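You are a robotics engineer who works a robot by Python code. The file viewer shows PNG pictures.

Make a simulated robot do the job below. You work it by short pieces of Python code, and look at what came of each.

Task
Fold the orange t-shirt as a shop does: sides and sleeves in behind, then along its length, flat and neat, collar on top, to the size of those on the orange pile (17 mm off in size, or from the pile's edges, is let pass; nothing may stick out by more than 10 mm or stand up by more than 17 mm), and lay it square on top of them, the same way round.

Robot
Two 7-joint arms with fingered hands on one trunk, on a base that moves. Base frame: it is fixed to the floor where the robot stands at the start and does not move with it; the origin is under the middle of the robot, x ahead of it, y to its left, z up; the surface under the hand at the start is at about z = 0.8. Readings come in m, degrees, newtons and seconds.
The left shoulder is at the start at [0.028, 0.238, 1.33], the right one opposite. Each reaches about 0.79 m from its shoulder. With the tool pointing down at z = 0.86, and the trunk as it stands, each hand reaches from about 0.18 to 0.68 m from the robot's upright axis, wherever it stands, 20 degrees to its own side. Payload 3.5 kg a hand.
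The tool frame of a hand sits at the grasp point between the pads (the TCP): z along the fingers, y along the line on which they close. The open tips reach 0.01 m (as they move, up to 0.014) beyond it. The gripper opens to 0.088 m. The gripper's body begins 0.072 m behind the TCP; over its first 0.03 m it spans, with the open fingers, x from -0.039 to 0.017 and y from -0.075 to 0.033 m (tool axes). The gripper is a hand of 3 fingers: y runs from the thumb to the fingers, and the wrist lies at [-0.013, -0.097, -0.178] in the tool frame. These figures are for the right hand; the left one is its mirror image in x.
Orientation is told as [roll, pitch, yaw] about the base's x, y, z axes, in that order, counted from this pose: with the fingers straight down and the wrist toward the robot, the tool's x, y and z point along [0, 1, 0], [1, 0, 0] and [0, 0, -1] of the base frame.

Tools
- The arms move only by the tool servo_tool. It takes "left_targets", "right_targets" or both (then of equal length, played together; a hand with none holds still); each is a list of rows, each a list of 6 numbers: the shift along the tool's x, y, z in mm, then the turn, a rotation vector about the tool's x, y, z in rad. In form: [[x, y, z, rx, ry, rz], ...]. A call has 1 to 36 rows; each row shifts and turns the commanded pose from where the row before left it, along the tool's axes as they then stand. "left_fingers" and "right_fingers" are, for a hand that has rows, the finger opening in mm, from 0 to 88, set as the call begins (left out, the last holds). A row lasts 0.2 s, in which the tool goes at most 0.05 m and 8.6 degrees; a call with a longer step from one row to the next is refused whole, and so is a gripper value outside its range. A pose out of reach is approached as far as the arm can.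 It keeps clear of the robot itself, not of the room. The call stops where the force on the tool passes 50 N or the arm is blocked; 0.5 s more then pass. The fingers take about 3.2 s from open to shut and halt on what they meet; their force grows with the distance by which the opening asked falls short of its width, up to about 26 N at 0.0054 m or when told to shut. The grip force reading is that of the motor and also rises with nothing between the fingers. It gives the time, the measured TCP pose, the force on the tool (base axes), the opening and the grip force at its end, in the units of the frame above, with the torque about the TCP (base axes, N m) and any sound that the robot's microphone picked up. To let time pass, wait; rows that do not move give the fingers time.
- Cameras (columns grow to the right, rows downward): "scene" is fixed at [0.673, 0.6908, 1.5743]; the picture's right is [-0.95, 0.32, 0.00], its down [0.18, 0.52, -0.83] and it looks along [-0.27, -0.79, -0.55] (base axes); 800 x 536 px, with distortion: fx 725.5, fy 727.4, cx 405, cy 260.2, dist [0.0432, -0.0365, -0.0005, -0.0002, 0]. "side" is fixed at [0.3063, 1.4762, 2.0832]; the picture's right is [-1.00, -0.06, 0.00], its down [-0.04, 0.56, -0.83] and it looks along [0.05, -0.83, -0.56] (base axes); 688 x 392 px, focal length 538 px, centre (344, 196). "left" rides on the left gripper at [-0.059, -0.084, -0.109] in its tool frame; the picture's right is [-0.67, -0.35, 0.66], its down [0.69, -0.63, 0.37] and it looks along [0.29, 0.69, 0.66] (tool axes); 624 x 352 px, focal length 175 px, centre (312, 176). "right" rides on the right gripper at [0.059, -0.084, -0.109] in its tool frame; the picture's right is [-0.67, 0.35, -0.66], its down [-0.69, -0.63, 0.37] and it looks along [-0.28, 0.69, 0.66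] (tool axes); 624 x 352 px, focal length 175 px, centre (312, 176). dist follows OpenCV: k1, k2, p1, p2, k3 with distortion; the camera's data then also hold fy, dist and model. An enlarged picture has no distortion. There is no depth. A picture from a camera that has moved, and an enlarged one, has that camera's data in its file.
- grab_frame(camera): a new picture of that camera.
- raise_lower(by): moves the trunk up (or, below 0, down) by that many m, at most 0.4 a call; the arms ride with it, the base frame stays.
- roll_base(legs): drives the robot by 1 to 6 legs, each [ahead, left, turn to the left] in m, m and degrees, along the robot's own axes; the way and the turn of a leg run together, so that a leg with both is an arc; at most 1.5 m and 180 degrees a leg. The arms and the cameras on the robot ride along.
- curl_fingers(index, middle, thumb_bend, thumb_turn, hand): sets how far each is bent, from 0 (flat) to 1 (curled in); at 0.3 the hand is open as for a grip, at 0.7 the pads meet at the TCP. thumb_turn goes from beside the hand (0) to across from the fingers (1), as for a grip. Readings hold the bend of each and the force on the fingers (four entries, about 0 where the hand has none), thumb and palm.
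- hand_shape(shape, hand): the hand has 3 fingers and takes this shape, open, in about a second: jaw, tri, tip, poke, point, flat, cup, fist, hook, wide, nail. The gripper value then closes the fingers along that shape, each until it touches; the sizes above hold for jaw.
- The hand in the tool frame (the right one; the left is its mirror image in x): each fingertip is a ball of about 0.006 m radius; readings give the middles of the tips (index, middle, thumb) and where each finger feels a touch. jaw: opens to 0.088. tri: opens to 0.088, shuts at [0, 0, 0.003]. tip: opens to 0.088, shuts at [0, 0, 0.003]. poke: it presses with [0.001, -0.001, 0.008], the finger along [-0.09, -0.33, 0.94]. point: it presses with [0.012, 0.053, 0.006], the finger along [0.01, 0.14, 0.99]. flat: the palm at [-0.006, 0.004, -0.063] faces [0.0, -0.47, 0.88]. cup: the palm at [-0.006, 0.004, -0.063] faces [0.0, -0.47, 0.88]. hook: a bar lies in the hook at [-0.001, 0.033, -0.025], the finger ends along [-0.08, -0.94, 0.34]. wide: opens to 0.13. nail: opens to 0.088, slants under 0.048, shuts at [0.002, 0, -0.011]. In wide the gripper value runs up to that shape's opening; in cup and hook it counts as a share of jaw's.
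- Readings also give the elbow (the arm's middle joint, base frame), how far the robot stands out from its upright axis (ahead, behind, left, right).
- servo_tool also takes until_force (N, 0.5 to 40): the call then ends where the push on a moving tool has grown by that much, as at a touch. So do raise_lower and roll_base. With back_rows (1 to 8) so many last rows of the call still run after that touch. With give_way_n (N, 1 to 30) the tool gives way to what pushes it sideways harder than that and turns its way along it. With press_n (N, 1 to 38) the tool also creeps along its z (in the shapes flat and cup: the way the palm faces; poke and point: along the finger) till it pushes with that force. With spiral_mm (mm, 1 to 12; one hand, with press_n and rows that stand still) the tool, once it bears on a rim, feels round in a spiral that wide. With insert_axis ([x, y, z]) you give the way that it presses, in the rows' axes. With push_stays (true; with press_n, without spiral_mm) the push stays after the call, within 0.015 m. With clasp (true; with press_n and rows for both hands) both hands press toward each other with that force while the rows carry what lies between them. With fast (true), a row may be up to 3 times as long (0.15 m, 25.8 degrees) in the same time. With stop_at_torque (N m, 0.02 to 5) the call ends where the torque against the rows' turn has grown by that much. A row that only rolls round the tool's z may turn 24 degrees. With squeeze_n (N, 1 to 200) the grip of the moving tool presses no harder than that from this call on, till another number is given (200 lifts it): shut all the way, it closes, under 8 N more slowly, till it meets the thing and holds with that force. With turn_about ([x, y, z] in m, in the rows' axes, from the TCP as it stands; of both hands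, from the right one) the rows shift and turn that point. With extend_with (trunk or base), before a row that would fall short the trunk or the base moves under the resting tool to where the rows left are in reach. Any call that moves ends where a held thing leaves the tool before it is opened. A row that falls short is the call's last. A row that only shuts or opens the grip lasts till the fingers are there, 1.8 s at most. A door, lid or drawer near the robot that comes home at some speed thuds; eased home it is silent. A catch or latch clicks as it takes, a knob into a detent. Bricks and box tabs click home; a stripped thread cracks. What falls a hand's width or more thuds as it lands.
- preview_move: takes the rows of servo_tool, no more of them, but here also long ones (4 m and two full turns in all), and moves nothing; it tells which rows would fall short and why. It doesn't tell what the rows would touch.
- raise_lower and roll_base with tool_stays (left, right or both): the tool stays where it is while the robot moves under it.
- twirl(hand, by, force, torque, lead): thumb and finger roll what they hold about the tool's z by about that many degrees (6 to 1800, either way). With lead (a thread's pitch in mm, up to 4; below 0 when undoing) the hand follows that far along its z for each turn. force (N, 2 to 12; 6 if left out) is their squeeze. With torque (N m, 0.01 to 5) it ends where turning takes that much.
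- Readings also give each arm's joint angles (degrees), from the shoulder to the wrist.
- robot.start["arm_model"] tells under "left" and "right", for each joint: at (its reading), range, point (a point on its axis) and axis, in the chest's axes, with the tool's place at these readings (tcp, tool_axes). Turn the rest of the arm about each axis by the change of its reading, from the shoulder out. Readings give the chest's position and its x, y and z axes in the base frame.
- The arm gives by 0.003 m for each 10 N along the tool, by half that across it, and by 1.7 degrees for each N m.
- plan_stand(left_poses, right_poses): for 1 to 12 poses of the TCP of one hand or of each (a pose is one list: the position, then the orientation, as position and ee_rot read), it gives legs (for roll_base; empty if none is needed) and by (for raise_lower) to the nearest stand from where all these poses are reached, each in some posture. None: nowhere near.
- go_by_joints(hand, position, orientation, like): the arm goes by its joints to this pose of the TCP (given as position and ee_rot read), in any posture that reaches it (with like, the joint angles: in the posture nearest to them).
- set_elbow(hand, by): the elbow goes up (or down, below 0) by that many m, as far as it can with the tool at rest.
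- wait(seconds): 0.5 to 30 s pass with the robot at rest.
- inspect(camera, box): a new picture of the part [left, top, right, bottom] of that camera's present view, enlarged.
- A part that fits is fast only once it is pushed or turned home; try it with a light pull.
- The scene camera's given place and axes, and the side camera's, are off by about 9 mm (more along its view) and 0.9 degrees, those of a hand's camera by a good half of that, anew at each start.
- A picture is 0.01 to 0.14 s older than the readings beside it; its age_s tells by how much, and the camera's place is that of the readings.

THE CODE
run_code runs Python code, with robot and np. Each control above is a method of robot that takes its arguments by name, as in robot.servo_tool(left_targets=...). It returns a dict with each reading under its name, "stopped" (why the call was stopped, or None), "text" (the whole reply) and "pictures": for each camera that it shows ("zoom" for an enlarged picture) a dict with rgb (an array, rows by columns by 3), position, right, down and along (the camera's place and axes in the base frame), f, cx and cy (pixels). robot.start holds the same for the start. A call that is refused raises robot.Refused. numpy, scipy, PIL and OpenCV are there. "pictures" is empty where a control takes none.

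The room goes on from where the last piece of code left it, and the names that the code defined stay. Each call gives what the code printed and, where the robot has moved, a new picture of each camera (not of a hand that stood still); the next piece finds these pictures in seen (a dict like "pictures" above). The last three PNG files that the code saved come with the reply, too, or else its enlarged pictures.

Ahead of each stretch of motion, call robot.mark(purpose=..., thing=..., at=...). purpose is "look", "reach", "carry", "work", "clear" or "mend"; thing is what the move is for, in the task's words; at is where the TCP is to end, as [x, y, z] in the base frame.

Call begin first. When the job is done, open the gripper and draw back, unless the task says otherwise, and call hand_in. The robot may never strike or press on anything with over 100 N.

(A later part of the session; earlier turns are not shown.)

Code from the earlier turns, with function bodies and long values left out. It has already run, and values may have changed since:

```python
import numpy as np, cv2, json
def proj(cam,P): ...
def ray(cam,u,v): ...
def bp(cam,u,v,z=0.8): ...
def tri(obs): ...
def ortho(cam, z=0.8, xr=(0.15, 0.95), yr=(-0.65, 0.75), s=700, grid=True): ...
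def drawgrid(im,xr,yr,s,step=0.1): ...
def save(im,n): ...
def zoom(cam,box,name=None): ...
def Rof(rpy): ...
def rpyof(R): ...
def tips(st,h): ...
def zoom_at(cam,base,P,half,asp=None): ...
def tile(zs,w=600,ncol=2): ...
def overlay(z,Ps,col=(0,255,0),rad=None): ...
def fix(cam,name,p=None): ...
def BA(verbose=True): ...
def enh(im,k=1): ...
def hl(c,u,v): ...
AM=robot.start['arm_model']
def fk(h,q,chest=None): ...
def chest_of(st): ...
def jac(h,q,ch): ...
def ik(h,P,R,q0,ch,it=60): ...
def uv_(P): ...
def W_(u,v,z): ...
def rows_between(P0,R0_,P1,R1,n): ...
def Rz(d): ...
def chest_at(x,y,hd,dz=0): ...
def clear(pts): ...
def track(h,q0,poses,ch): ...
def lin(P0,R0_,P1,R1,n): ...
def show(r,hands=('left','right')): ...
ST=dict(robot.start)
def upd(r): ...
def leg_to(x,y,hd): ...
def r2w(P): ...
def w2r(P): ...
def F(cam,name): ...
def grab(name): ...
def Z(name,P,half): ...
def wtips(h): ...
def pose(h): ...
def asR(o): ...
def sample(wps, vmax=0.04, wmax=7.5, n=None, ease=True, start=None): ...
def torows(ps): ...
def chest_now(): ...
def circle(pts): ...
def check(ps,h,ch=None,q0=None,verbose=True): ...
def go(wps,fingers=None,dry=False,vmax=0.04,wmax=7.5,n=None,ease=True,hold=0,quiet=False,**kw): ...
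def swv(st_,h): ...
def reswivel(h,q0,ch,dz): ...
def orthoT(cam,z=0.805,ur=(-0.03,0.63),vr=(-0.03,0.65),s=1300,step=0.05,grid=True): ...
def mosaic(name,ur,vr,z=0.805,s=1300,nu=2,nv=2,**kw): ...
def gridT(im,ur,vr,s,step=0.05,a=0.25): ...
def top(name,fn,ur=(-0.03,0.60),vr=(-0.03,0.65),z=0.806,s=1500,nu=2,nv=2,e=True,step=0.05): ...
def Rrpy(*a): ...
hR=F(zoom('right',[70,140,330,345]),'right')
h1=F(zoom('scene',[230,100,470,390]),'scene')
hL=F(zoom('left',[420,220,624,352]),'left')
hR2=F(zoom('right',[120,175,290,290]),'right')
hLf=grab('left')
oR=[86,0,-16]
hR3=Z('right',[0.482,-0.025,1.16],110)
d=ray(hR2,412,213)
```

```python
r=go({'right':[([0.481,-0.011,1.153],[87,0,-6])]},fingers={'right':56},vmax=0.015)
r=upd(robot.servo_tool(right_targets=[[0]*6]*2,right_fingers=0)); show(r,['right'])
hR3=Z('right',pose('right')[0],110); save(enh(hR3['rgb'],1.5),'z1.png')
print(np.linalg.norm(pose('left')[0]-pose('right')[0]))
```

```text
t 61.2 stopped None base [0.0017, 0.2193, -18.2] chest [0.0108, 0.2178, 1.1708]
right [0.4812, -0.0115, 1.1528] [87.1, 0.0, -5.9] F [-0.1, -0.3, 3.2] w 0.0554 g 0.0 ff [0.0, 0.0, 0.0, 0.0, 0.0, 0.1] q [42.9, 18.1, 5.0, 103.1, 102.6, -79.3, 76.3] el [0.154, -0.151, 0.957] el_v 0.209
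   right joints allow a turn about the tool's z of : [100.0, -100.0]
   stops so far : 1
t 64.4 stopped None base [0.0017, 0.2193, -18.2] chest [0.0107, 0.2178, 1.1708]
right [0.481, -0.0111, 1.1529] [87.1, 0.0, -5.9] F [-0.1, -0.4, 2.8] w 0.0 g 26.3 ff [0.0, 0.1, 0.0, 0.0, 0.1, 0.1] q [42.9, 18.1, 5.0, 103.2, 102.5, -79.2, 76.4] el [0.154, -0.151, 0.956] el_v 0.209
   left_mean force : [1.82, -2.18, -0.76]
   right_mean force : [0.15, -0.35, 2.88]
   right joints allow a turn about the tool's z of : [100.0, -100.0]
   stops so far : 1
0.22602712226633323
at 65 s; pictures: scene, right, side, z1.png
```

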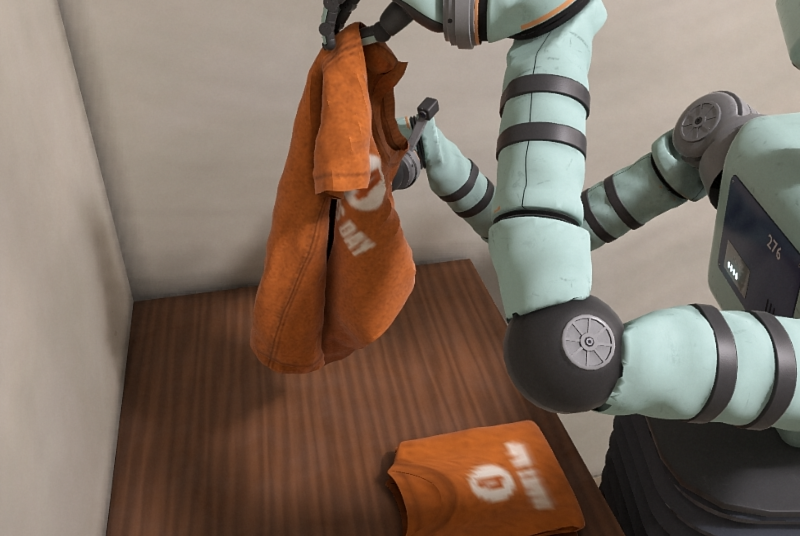

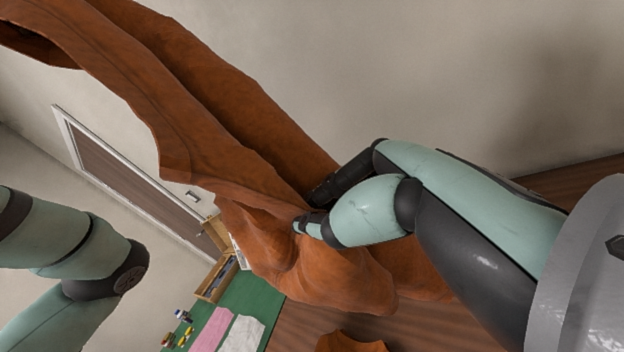

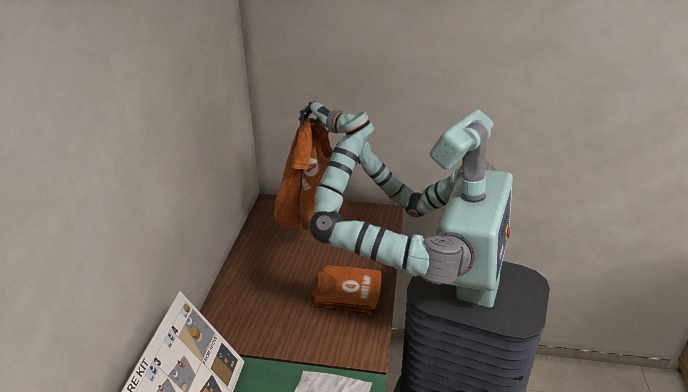

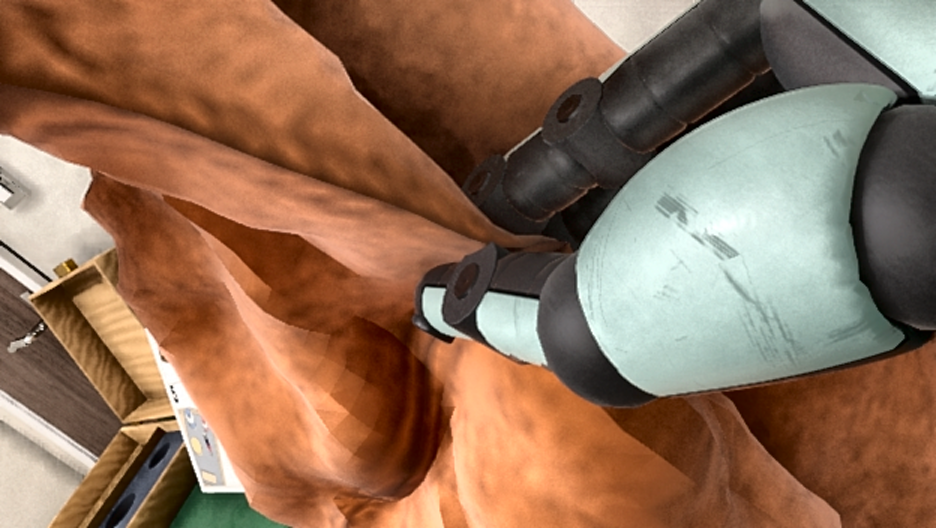

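```python
wp={'left':[([0.55,0.025,1.34],[3,-50,-28]),(W_(0.38,0.395,1.30),[0,-50,-20])],
    'right':[([0.52,-0.135,1.19],[45,-15,-8]),(W_(0.38,0.157,1.30),[0,-45,-5])]}
sp=go(wp,dry=True,vmax=0.03)
print(np.round([np.linalg.norm(a[0]-b[0]) for a,b in zip(sp['left'],sp['right'])],3))
o=check(sp['right'],'right')
for q,e,pts in o[::2]: print(q.round(),round(e,3),pts[3],round(uv_(pts[3])[1],3),round(circle(pts)[4]))
```

```text
left rows 15 maxerr 0.0002 end q [ 94.  23. -42.  86.  35. -98.  88.] elbow [0.428 0.325 1.196] min elbow v 0.707 worst-case v 0.445 swivel end -65
right rows 15 maxerr 0.0000 end q [ 74.  38.   1.  81.  59. -77.  26.] elbow [ 0.212 -0.224  1.13 ] min elbow v 0.134 worst-case v 0.050 swivel end 25
['every row is in reach', 'left fingertips at the last pose, as now bent (base frame): [[0.604, -0.01, 1.3], [0.605, 0.005, 1.297], [0.6, -0.004, 1.292]]', 'right fingertips at the last pose, as now bent (base frame): [[0.585, -0.236, 1.299], [0.584, -0.251, 1.298], [0.578, -0.24, 1.293]]']
[0.226 0.225 0.223 0.222 0.22  0.22  0.22  0.221 0.223 0.224 0.225 0.226 0.228 0.232 0.236 0.238]
right rows 15 maxerr 0.0000 end q [ 74.  38.   1.  81.  59. -77.  26.] elbow [ 0.212 -0.224  1.13 ] min elbow v 0.134 worst-case v 0.050 swivel end 25
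[ 44.  20.   5. 102. 103. -81.  75.] 0.0 [ 0.157 -0.159  0.963] 0.201 16
[ 49.  26.   6.  98. 104. -86.  70.] 0.0 [ 0.166 -0.189  0.994] 0.172 20
[ 55.  32.   5.  93. 103. -91.  64.] 0.0 [ 0.175 -0.213  1.031] 0.149 23
[ 61.  36.   4.  88.  99. -95.  57.] 0.0 [ 0.185 -0.227  1.067] 0.136 25
[ 64.  37.   4.  87.  89. -93.  50.] 0.0 [ 0.191 -0.229  1.082] 0.134 24
[ 67.  38.   4.  86.  78. -89.  41.] 0.0 [ 0.199 -0.229  1.099] 0.135 24
[ 71.  38.   2.  83.  66. -82.  32.] 0.0 [ 0.207 -0.226  1.118] 0.139 24
[ 74.  38.   1.  81.  59. -77.  26.] 0.0 [ 0.212 -0.224  1.13 ] 0.141 25
at 65 s; pictures: scene, side
```

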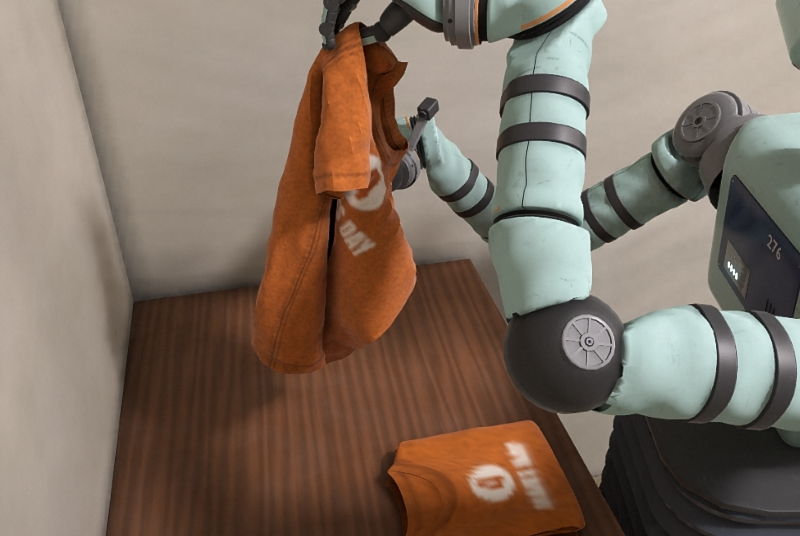

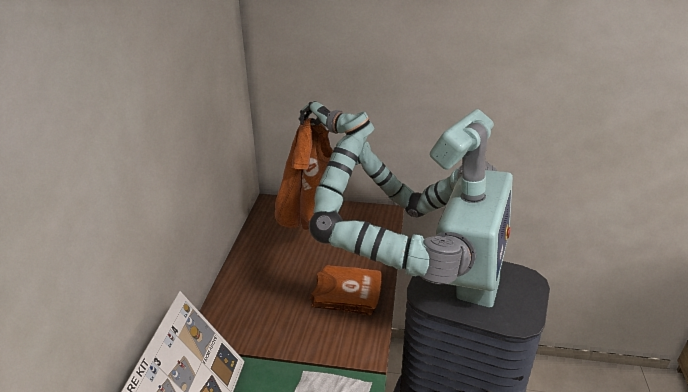

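```python
robot.mark(purpose='work',thing='orange t-shirt, spread it',at=list(W_(0.38,0.157,1.30)))
r=go(wp,vmax=0.03)
h1=F(zoom('scene',[130,20,470,430]),'scene'); h3=F(zoom('side',[180,95,440,250]),'side')
save(enh(h1['rgb'],1.5),'z1.png'); save(enh(h3['rgb'],1.8),'z2.png')
```

```text
t 69.4 stopped None base [0.0017, 0.2193, -18.2] chest [0.0113, 0.217, 1.1703]
left [0.6023, -0.0044, 1.3006] [-0.3, -49.9, -19.7] F [1.2, -2.5, 3.1] w 0.0 g 25.7 ff [0.1, 0.1, 0.1, 0.0, 0.0, 0.1] q [94.7, 23.5, -42.0, 86.2, 35.7, -98.9, 89.0] el [0.427, 0.326, 1.199] el_v 0.708
right [0.5818, -0.2402, 1.3002] [0.3, -45.2, -5.1] F [-0.1, -1.5, 0.6] w 0.0 g 26.1 ff [0.0, 0.1, 0.1, 0.0, 0.0, 0.0] q [73.7, 38.4, 1.2, 82.0, 59.2, -77.4, 27.0] el [0.211, -0.224, 1.13] el_v 0.141
   left joints allow a turn about the tool's z of : [130.0, -60.0]
   right joints allow a turn about the tool's z of : [120.0, -70.0]
   stops so far : 1
at 70 s; pictures: scene, right, left, side, z1.png, z2.png
```

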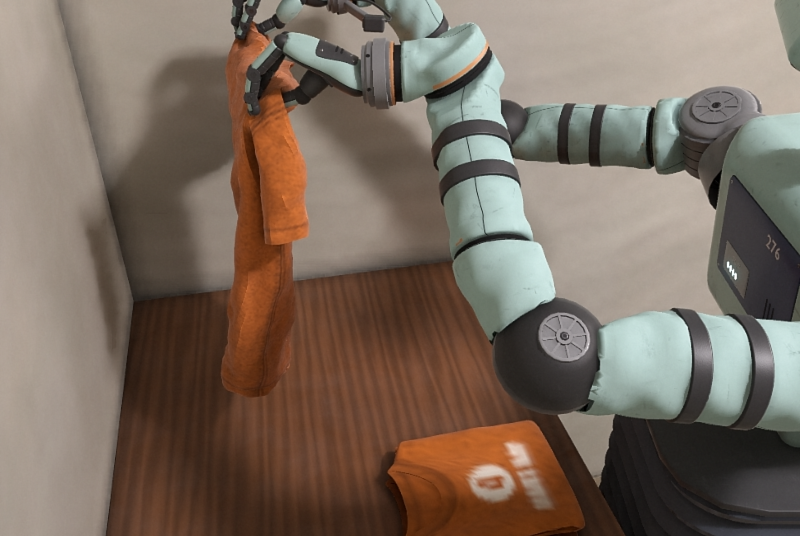

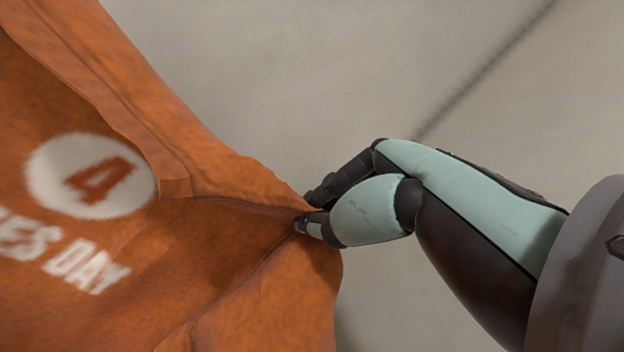

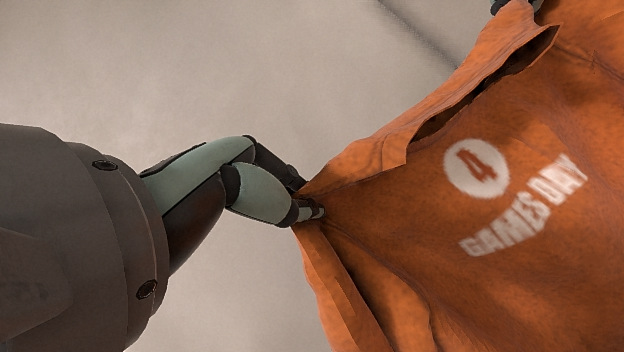

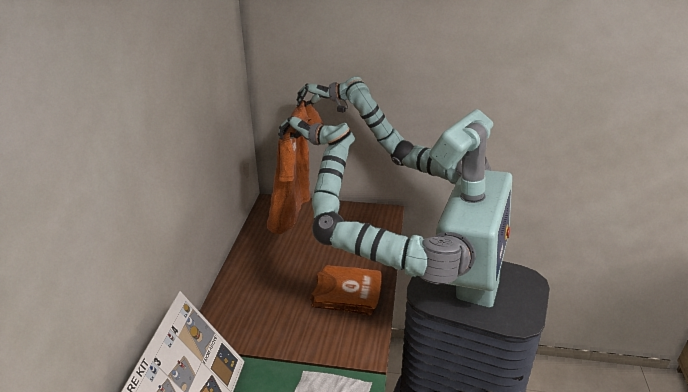

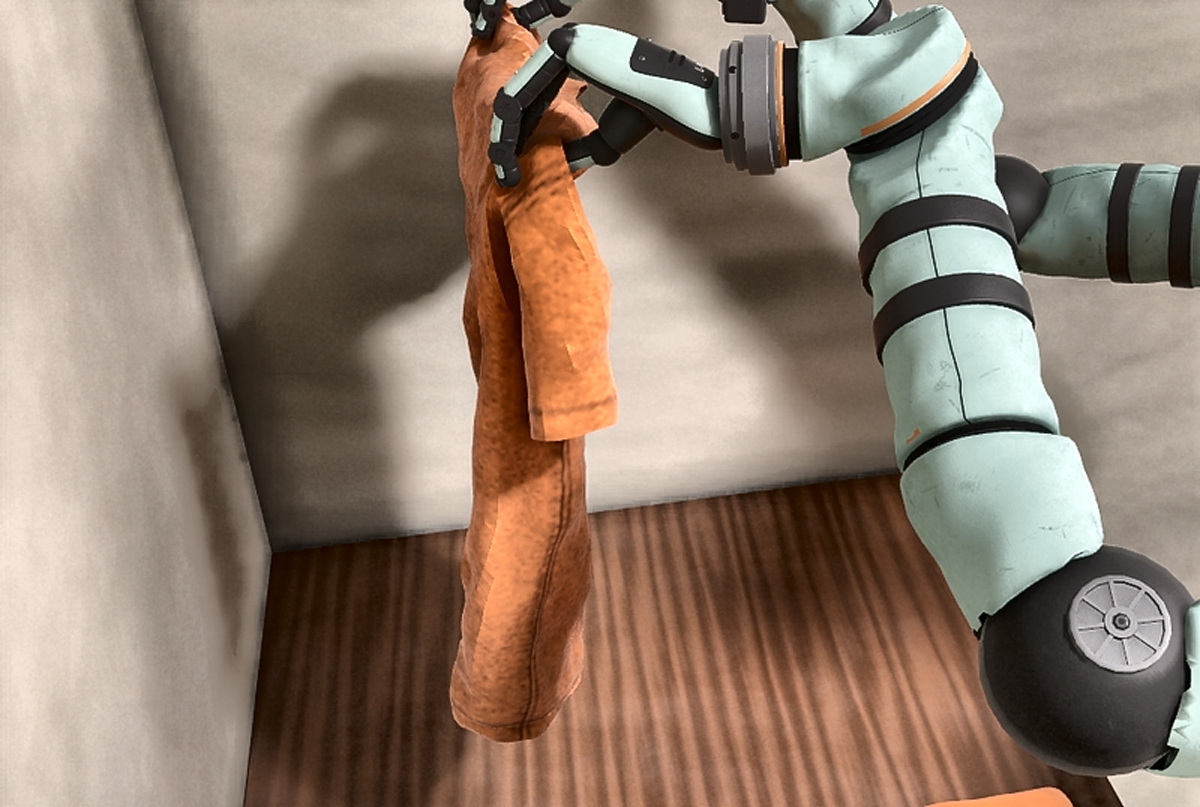

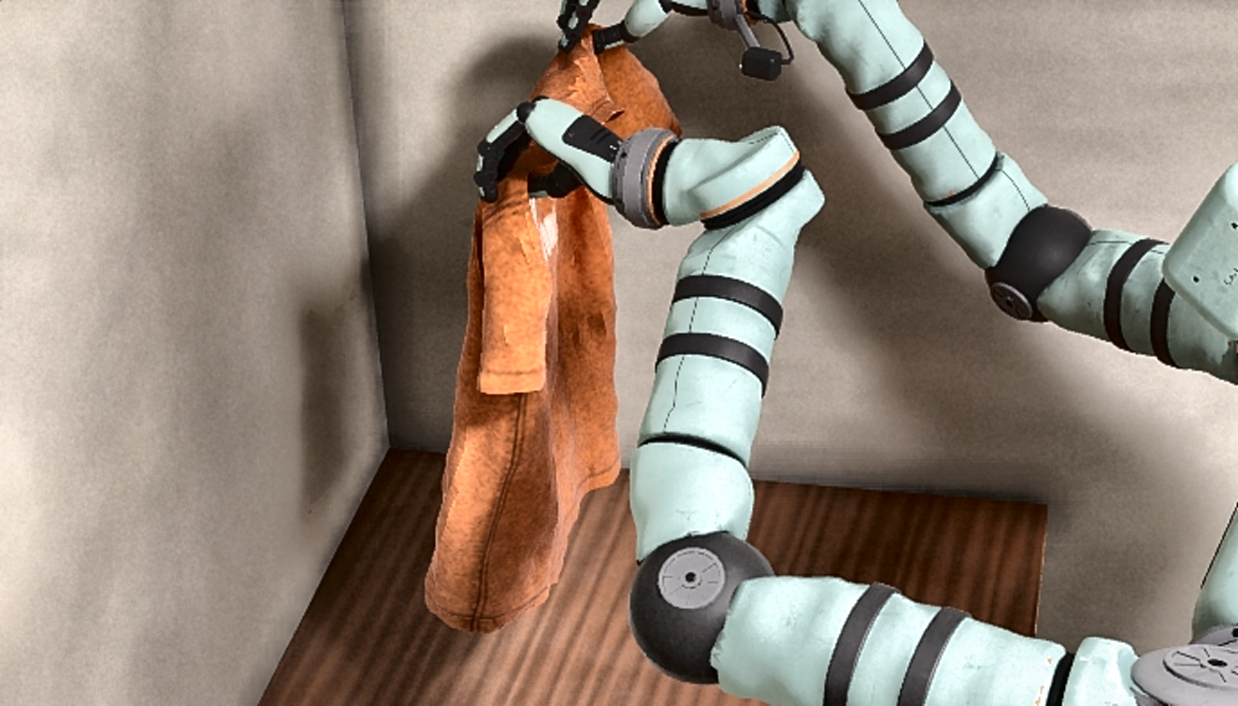

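```python
hL=grab('left'); hR=grab('right')
for n,obs in {'circle':[(hL,477,168),(hR,91,175)],'neckL':[(hL,406,163)]+[(h1,595/1.5,135/1.5)],'neckR':[(hL,560,26),(hR,160,198)],'hemL':[(h1,527/1.5,740/1.5),(h3,478/1.8,630/1.8)],'Yend':[(hL,587,176),(hR,130,270)]}.items():
    p,e=tri(obs); print(n,p,uv_(p),e)
print(uv_(bp(h3,618/1.8,478/1.8,0.92)))
```

```text
circle [ 0.599 -0.127  1.228] [0.387 0.272] [0.001 0.001]
neckL [ 0.547 -0.062  1.285] [0.33  0.332] [0.004 0.004]
neckR [ 0.535 -0.168  1.279] [0.327 0.225] [0. 0.]
hemL [0.635 0.027 0.939] [0.41  0.428] [0.001 0.001]
Yend [ 0.602 -0.182  1.171] [0.395 0.217] [0.009 0.009]
[0.353 0.185]
at 70 s; pictures: none, as the robot has not moved
```

```python
vL,vR=0.384,0.140
prof=[(0.49,1.20,-60),(0.37,1.115,-52),(0.26,1.0,-42)]
wp={'left':[(W_(u,vL,z),[0,p,-18]) for u,z,p in prof],'right':[(W_(u,vR,z),[0,p,-10]) for u,z,p in prof]}
sp=go(wp,dry=True,vmax=0.025)
o=check(sp['right'],'right')
ps=lin(*sp['right'][-1],W_(0.085,vR,0.83),Rof([0,-15,-14]),8); check([None]+ps,'right',q0=o[-1][0])
if min(uv_(a[2][3])[1] for a in o)>0.10 and max(a[1] for a in o)<0.002:
    robot.mark(purpose='carry',thing='orange t-shirt, lay it face down on the table',at=list(W_(0.085,vR,0.83)))
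    r=go(wp,vmax=0.025)
    top('scene','o1.png')
```

```text
left rows 21 maxerr 0.0001 end q [  57.   10.  -58.  104.    9. -112.  106.] elbow [0.357 0.337 0.984] min elbow v 0.698 worst-case v 0.427 swivel end -49
right rows 21 maxerr 0.0001 end q [ 20.  29.   7. 114.  42. -55.  20.] elbow [ 0.029 -0.187  0.918] min elbow v 0.146 worst-case v 0.027 swivel end 27
['every row is in reach', 'left fingertips at the last pose, as now bent (base frame): [[0.485, -0.009, 0.999], [0.485, 0.006, 0.995], [0.479, -0.003, 0.992]]', 'right fingertips at the last pose, as now bent (base frame): [[0.464, -0.244, 0.999], [0.462, -0.259, 0.998], [0.458, -0.249, 0.993]]']
right rows 21 maxerr 0.0001 end q [ 20.  29.   7. 114.  42. -55.  20.] elbow [ 0.029 -0.187  0.918] min elbow v 0.146 worst-case v 0.027 swivel end 27
right rows 8 maxerr 0.0000 end q [ -9.  29.   7. 125.  46. -66.  23.] elbow [-0.125 -0.15   0.91 ] min elbow v 0.163 worst-case v 0.026 swivel end 39
t 75.8 stopped None base [0.0017, 0.2193, -18.2] chest [0.0097, 0.2173, 1.171]
left [0.4834, -0.0038, 0.9989] [0.0, -41.9, -18.1] F [1.2, -2.3, 1.7] w 0.0 g 26.4 ff [0.0, 0.0, 0.0, 0.1, 0.1, 0.1] q [56.2, 9.9, -57.5, 103.7, 8.5, -111.5, 105.1] el [0.354, 0.339, 0.983] el_v 0.715
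right [0.4614, -0.2484, 0.9998] [-0.1, -42.1, -9.8] F [1.2, -0.4, 0.3] w 0.0 g 25.8 ff [0.0, 0.0, 0.0, 0.0, 0.0, 0.0] q [20.1, 29.8, 6.1, 113.6, 41.8, -54.7, 20.6] el [0.025, -0.191, 0.922] el_v 0.158
   left joints allow a turn about the tool's z of : [110.0, -40.0]
   right joints allow a turn about the tool's z of : [60.0, -280.0]
   stops so far : 1
at 76 s; pictures: scene, right, left, side, o1.png
```

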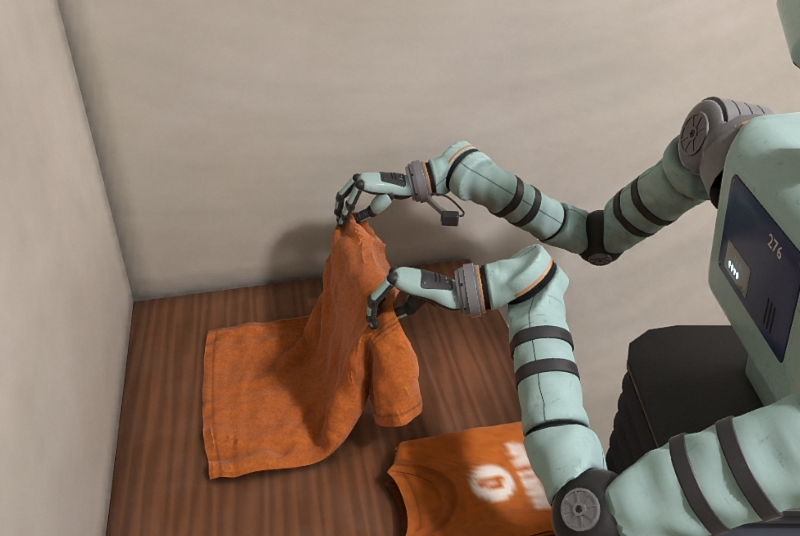

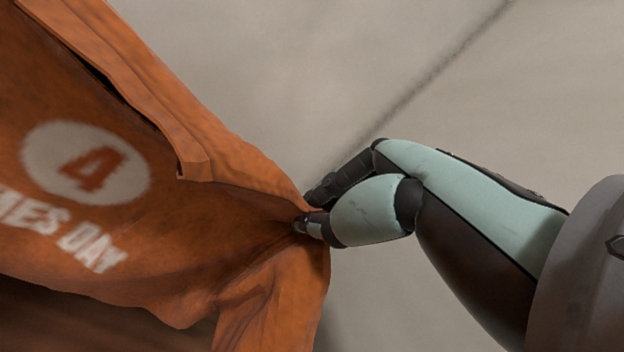

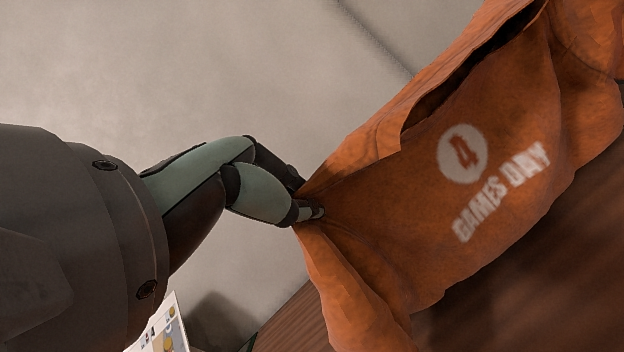

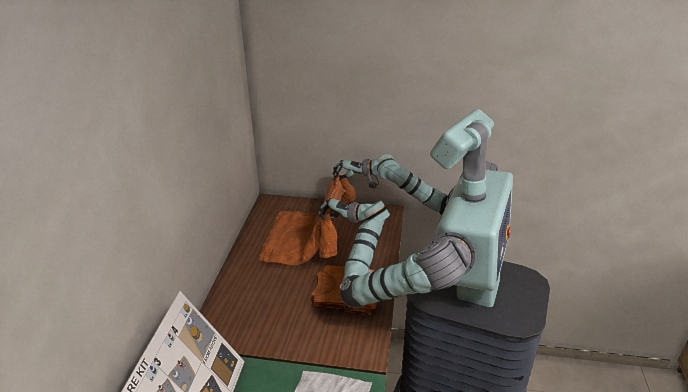

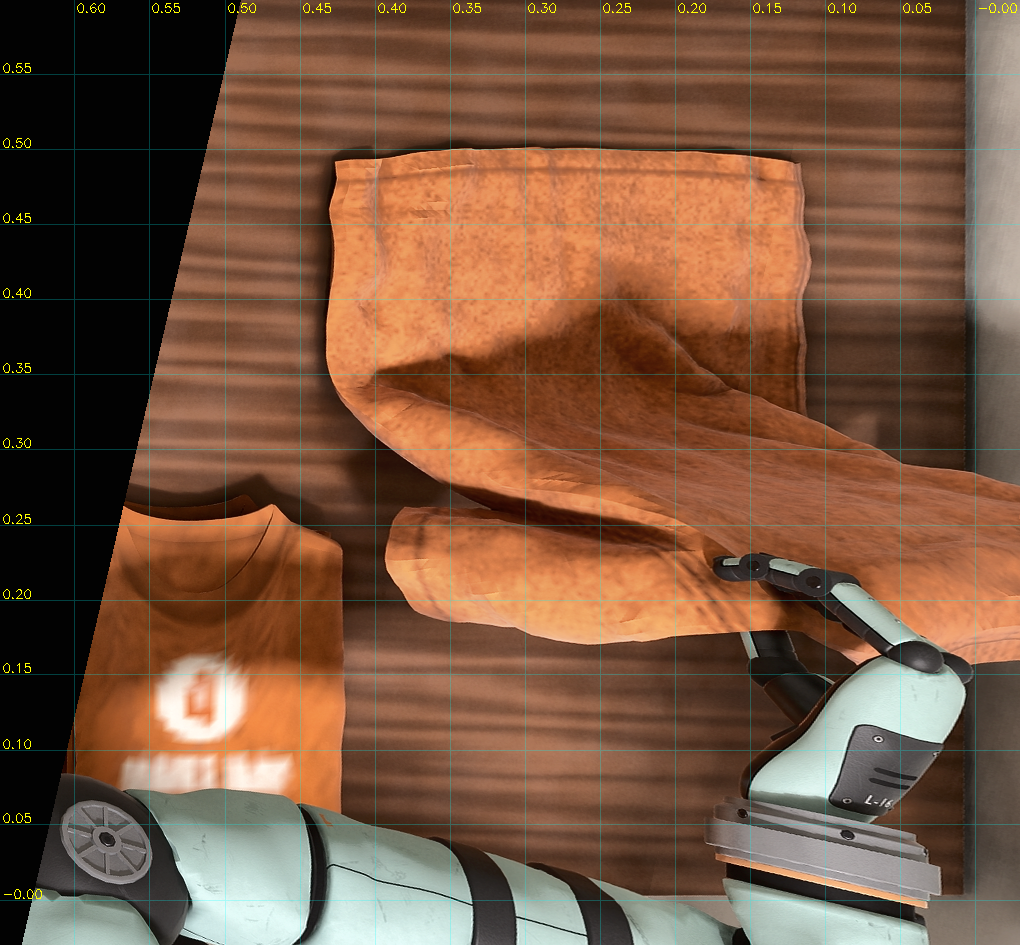

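```python
vL,vR=0.382,0.137
prof=[(0.19,0.975,-36),(0.135,0.89,-25)]
wp={'left':[(W_(u,vL,z),[0,p,-18]) for u,z,p in prof],'right':[(W_(u,vR,z),[0,p,-12]) for u,z,p in prof]}
sp=go(wp,dry=True,vmax=0.02)
r=go(wp,vmax=0.02)
z=Z('scene',W_(0.2,0.27,0.85),150); save(enh(z['rgb'],1.5),'z1.png')
```

```text
left rows 11 maxerr 0.0001 end q [  38.   -1.  -64.  105.   10. -123.  110.] elbow [0.263 0.332 0.915] min elbow v 0.692 worst-case v 0.420 swivel end -30
right rows 11 maxerr 0.0001 end q [ -2.  31.   8. 124.  46. -62.  23.] elbow [-0.091 -0.17   0.911] min elbow v 0.156 worst-case v 0.024 swivel end 37
['every row is in reach', 'left fingertips at the last pose, as now bent (base frame): [[0.359, -0.001, 0.888], [0.358, 0.015, 0.886], [0.352, 0.006, 0.884]]', 'right fingertips at the last pose, as now bent (base frame): [[0.339, -0.234, 0.888], [0.336, -0.249, 0.887], [0.33, -0.239, 0.885]]']
t 78.8 stopped None base [0.0017, 0.2193, -18.2] chest [0.0086, 0.2175, 1.1705]
left [0.3582, 0.0054, 0.8898] [0.2, -25.2, -18.3] F [-0.9, -2.0, 0.9] w 0.0 g 25.6 ff [0.0, 0.0, 0.0, 0.0, 0.0, 0.0] q [38.5, -0.5, -64.6, 105.9, 9.8, -123.1, 109.5] el [0.264, 0.334, 0.915] el_v 0.702
right [0.3355, -0.2391, 0.8907] [0.0, -24.8, -12.3] F [0.7, -1.7, -0.1] w 0.0 g 26.6 ff [0.1, 0.0, 0.0, 0.0, 0.0, 0.0] q [-1.6, 30.7, 8.5, 125.3, 46.6, -63.7, 23.5] el [-0.091, -0.167, 0.909] el_v 0.172
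   left joints allow a turn about the tool's z of : [240.0, -10.0]
   right joints allow a turn about the tool's z of : [60.0, -280.0]
   stops so far : 1
at 79 s; pictures: scene, right, left, side, z1.png
```

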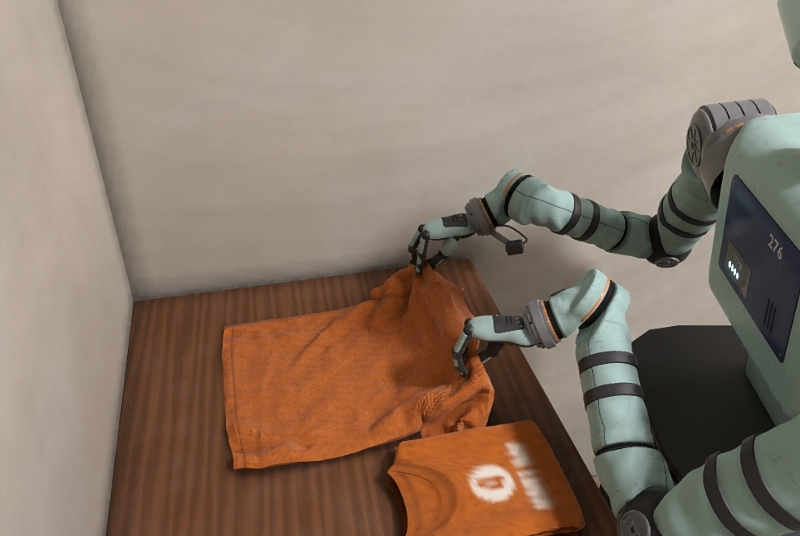

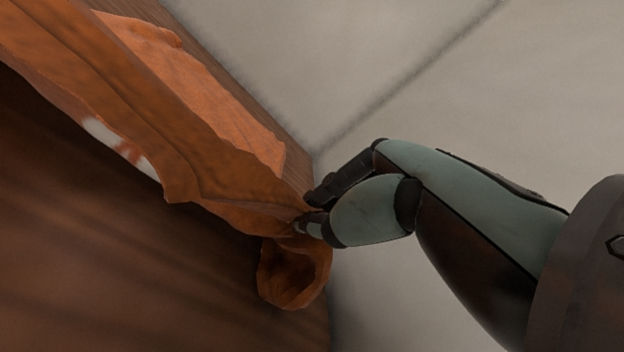

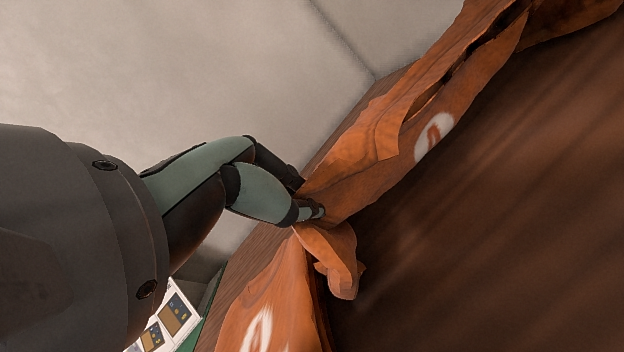

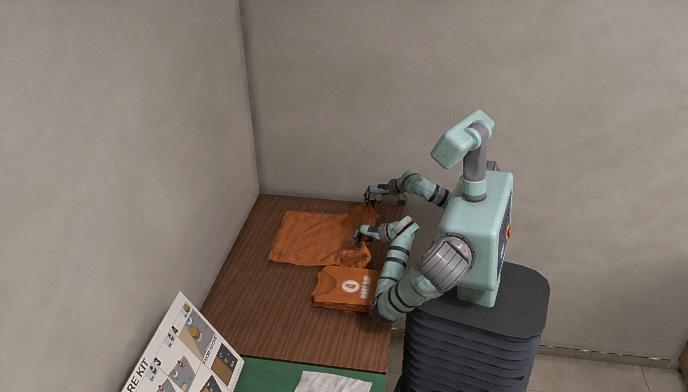

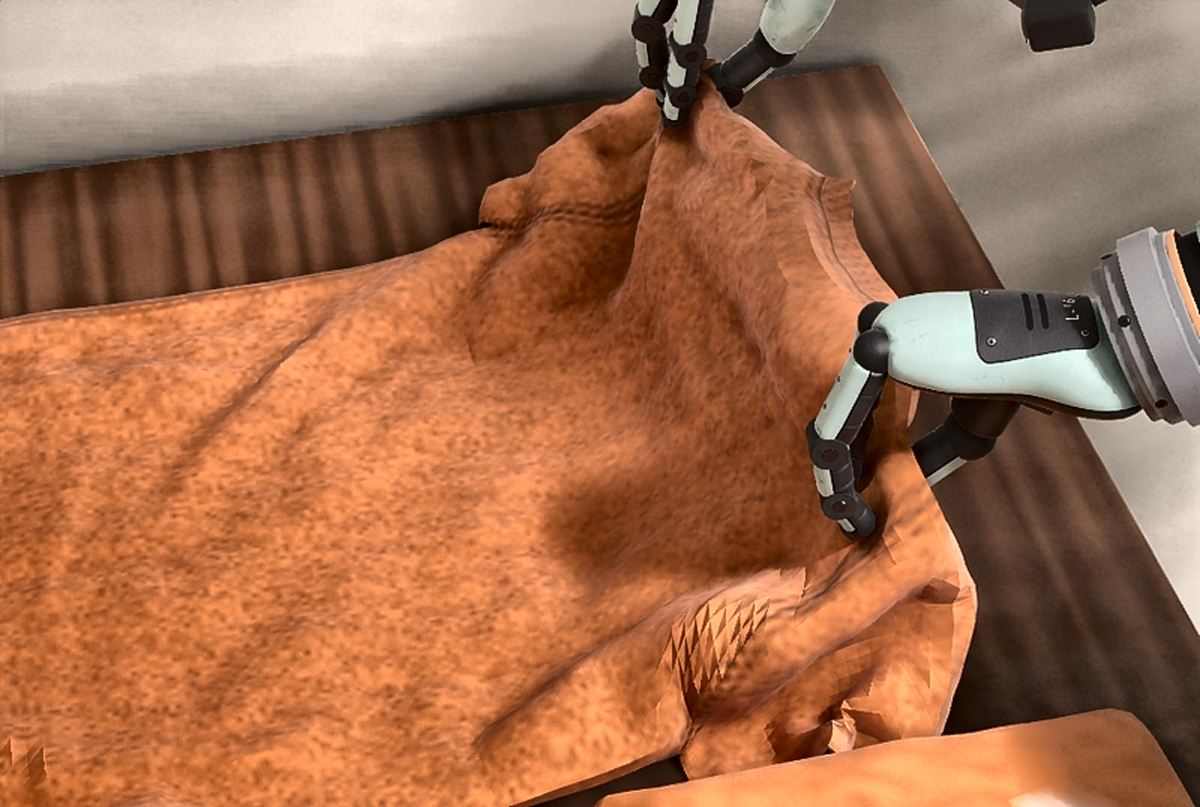

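```python
vL,vR=0.378,0.133
prof=[(0.095,0.855,-18),(0.078,0.826,-12)]
wp={'left':[(W_(u,vL,z),[0,p,-20]) for u,z,p in prof],'right':[(W_(u,vR,z),[0,p,-12]) for u,z,p in prof]}
sp=go(wp,dry=True,vmax=0.015)
r=go(wp,vmax=0.015)
z=Z('scene',W_(0.15,0.27,0.82),130); save(enh(z['rgb'],1.5),'z1.png')
```

```text
left rows 8 maxerr 0.0002 end q [  32.   -4.  -67.  102.   15. -122.  110.] elbow [0.226 0.335 0.899] min elbow v 0.699 worst-case v 0.414 swivel end -23
right rows 8 maxerr 0.0002 end q [ -8.  33.   7. 123.  51. -68.  23.] elbow [-0.128 -0.168  0.92 ] min elbow v 0.168 worst-case v 0.034 swivel end 43
['every row is in reach', 'left fingertips at the last pose, as now bent (base frame): [[0.301, 0.0, 0.824], [0.3, 0.015, 0.823], [0.293, 0.007, 0.821]]', 'right fingertips at the last pose, as now bent (base frame): [[0.282, -0.234, 0.823], [0.279, -0.248, 0.822], [0.273, -0.238, 0.821]]']
t 80.9 stopped None base [0.0017, 0.2193, -18.2] chest [0.0082, 0.2173, 1.1712]
left [0.2999, 0.0051, 0.826] [-0.3, -12.0, -19.8] F [2.5, -1.0, 1.6] w 0.0 g 26.1 ff [0.1, 0.0, 0.0, 0.0, 0.0, 0.0] q [37.9, -1.3, -70.8, 102.1, 24.5, -126.9, 120.4] el [0.257, 0.332, 0.913] el_v 0.699
right [0.2793, -0.2378, 0.826] [0.1, -11.9, -11.9] F [0.7, 0.5, 0.1] w 0.0 g 26.5 ff [0.0, 0.0, 0.1, 0.0, 0.0, 0.0] q [-8.5, 33.8, 7.0, 123.5, 51.3, -67.9, 23.6] el [-0.129, -0.168, 0.922] el_v 0.168
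   left joints allow a turn about the tool's z of : [100.0, -10.0]
   right joints allow a turn about the tool's z of : [70.0, -270.0]
   stops so far : 1
at 81 s; pictures: scene, right, left, side, z1.png
```

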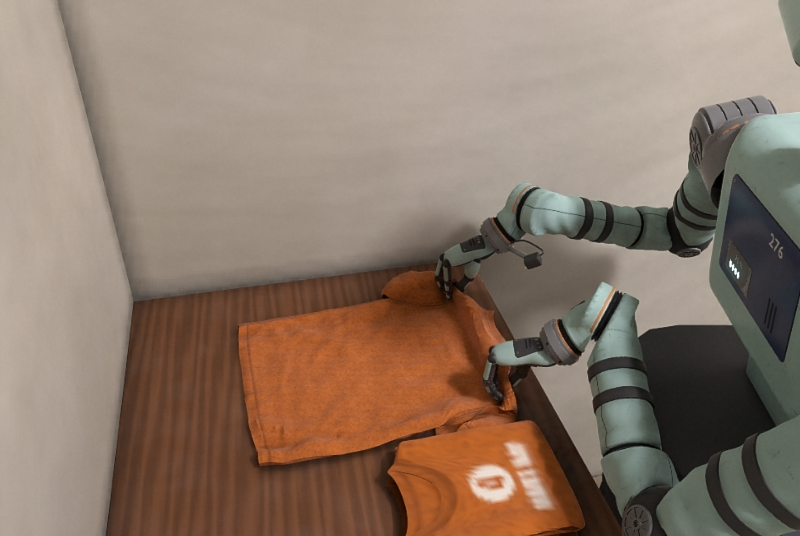

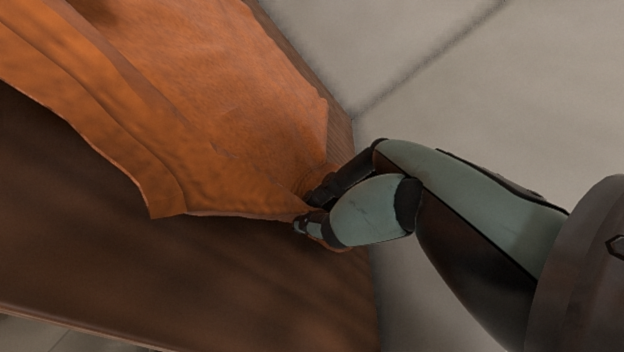

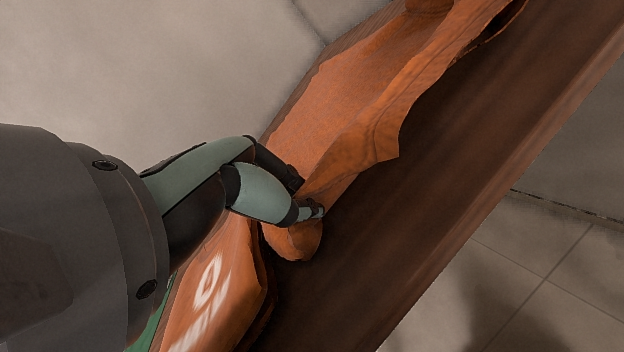

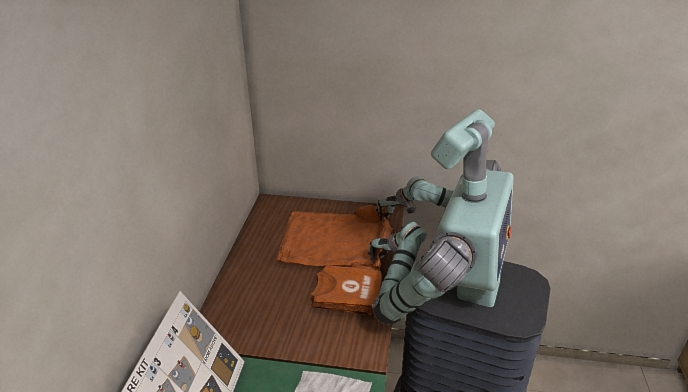

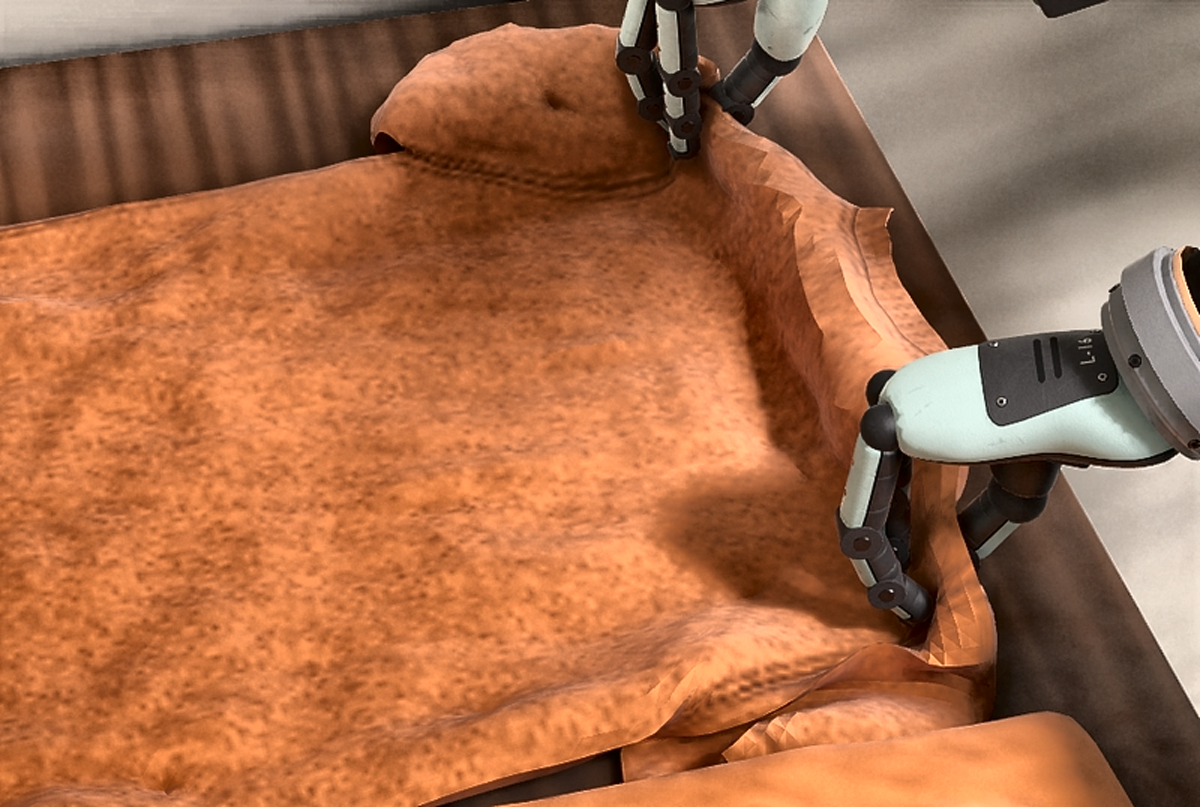

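```python
robot.mark(purpose='clear',thing='orange t-shirt',at=list(W_(0.09,0.14,0.94)))
r=upd(robot.servo_tool(left_targets=[[0]*6],right_targets=[[0]*6],left_fingers=60,right_fingers=60))
wp={'left':[(W_(0.062,vL,0.855),[0,-10,-20]),(W_(0.10,0.42,0.96),[0,0,-22])],'right':[(W_(0.062,vR,0.855),[0,-10,-12]),(W_(0.09,0.15,0.96),[0,0,-18])]}
sp=go(wp,dry=True,vmax=0.03)
r=go(wp,vmax=0.03)
top('scene','o1.png')
```

```text
left rows 8 maxerr 0.0002 end q [  31.  -19.  -41.  117.   42. -160.  101.] elbow [0.192 0.273 0.919] min elbow v 0.635 worst-case v 0.412 swivel end -2
right rows 8 maxerr 0.0002 end q [  13.   54.    5.  132.   82. -111.   69.] elbow [-0.045 -0.273  0.998] min elbow v 0.070 worst-case v 0.019 swivel end 53
['every row is in reach', 'left fingertips at the last pose, as now bent (base frame): [[0.357, 0.027, 0.957], [0.362, 0.04, 0.957], [0.291, 0.059, 0.957]]', 'right fingertips at the last pose, as now bent (base frame): [[0.328, -0.229, 0.957], [0.324, -0.242, 0.957], [0.257, -0.211, 0.958]]']
t 85.1 stopped None base [0.0016, 0.2193, -18.2] chest [0.0094, 0.2172, 1.1712]
left [0.3255, 0.0457, 0.96] [-0.1, 0.1, -22.0] F [-0.6, -0.4, -1.0] w 0.0606 g 0.1 ff [0.0, 0.0, 0.0, 0.0, 0.0, 0.0] q [85.4, 19.6, -74.3, 119.9, 94.7, -134.5, 156.5] el [0.419, 0.32, 1.128] el_v 0.701
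right [0.2924, -0.2229, 0.9599] [-0.1, 0.0, -18.2] F [-1.3, -1.1, 0.3] w 0.0603 g 0.0 ff [0.0, 0.0, 0.0, 0.0, 0.0, 0.0] q [12.8, 54.7, 5.5, 133.1, 82.6, -111.7, 70.2] el [-0.046, -0.273, 1.0] el_v 0.07
   left joints allow a turn about the tool's z of : [180.0, -10.0]
   right joints allow a turn about the tool's z of : [50.0, -130.0]
   stops so far : 1
at 85 s; pictures: scene, right, left, side, o1.png
```

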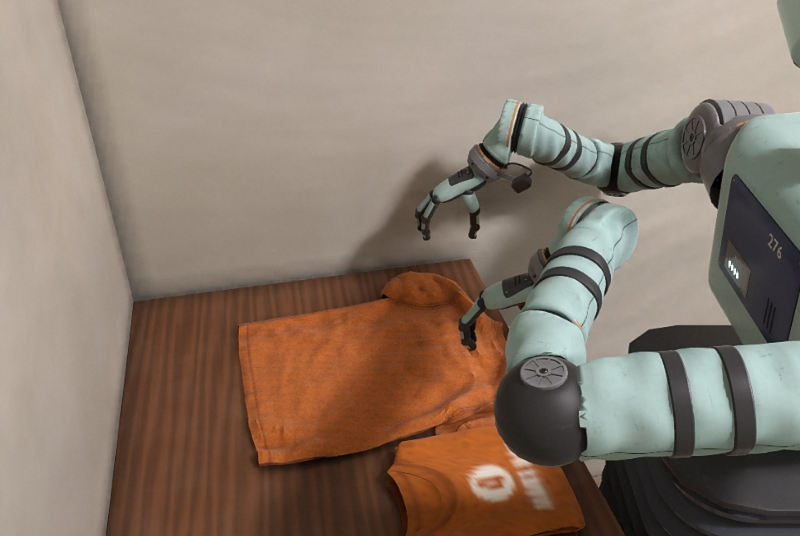

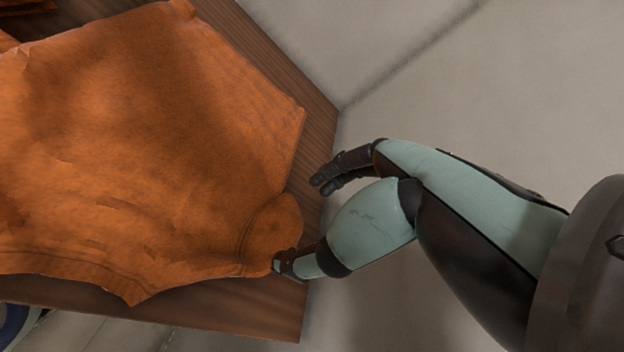

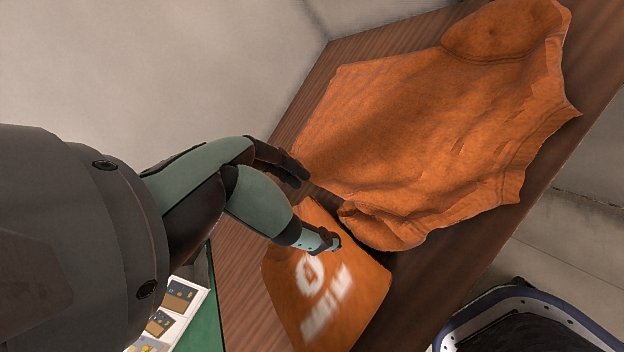

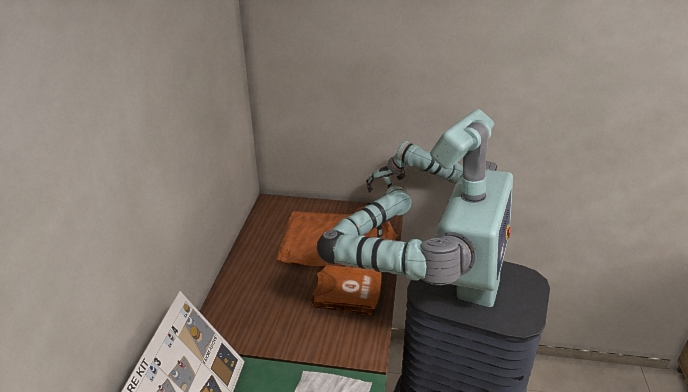

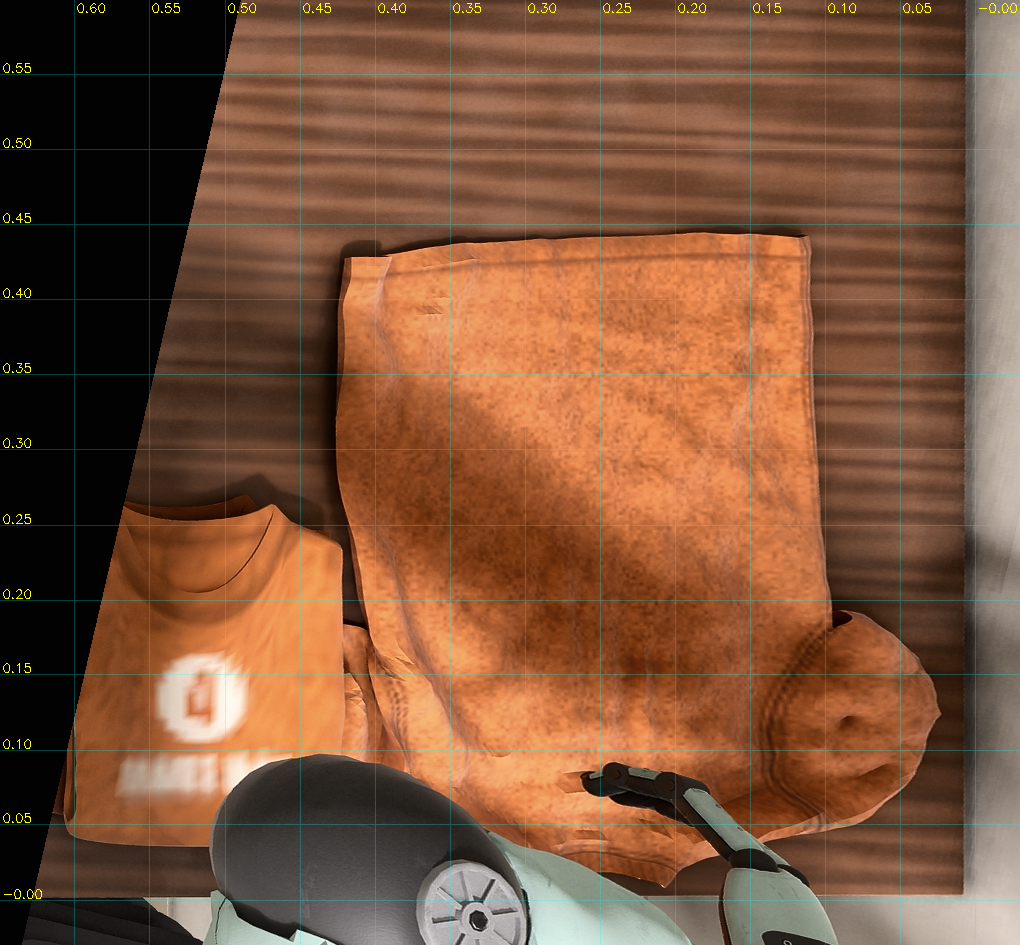

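```python
_go=go
def go(wps,fingers=None,dry=False,vmin=0.085,**kw):
    if not dry and 'right' in wps:
        sp=sample(wps,kw.get('vmax',0.04),kw.get('wmax',7.5),kw.get('n'),kw.get('ease',True))
        o=check(sp['right'],'right',verbose=False); v0=uv_(ST['right_elbow'])[1]
        m=min(uv_(a[2][3])[1] for a in o); rg=np.array(AM['right']['range'])
        lim=min(np.minimum(a[0]-rg[:,0],rg[:,1]-a[0]).min() for a in o)
        mw=min(uv_(a[2][4:7])[:,1].min() for a in o)
        if m<min(vmin,v0-0.004) or lim<7 or mw<0.065 or max(a[1] for a in o)>0.004:
            raise RuntimeError('guard: elbow v %.3f wrist v %.3f limit margin %.1f err %.4f'%(m,mw,lim,max(a[1] for a in o)))
    return _go(wps,fingers=fingers,dry=dry,**kw)
a=top('left',None,ur=(-0.02,0.25),vr=(0.0,0.50),s=2400,z=0.812); b=top('right',None,ur=(-0.02,0.25),vr=(0.0,0.50),s=2400,z=0.812)
save(np.vstack([a,b]),'o1.png')
sl=Z('left',W_(0.12,0.42,0.82),65); sr=Z('right',W_(0.12,0.07,0.82),65); ss=Z('scene',W_(0.12,0.08,0.82),67); slr=Z('left',W_(0.12,0.08,0.82),75)
save(tile([dict(z,rgb=enh(z['rgb'],1.4)) for z in (sl,sr,slr)]+[dict(ss,rgb=enh(ss['rgb'],1.0))]),'z1.png')
```

```text
at 85 s; pictures: o1.png, z1.png
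```

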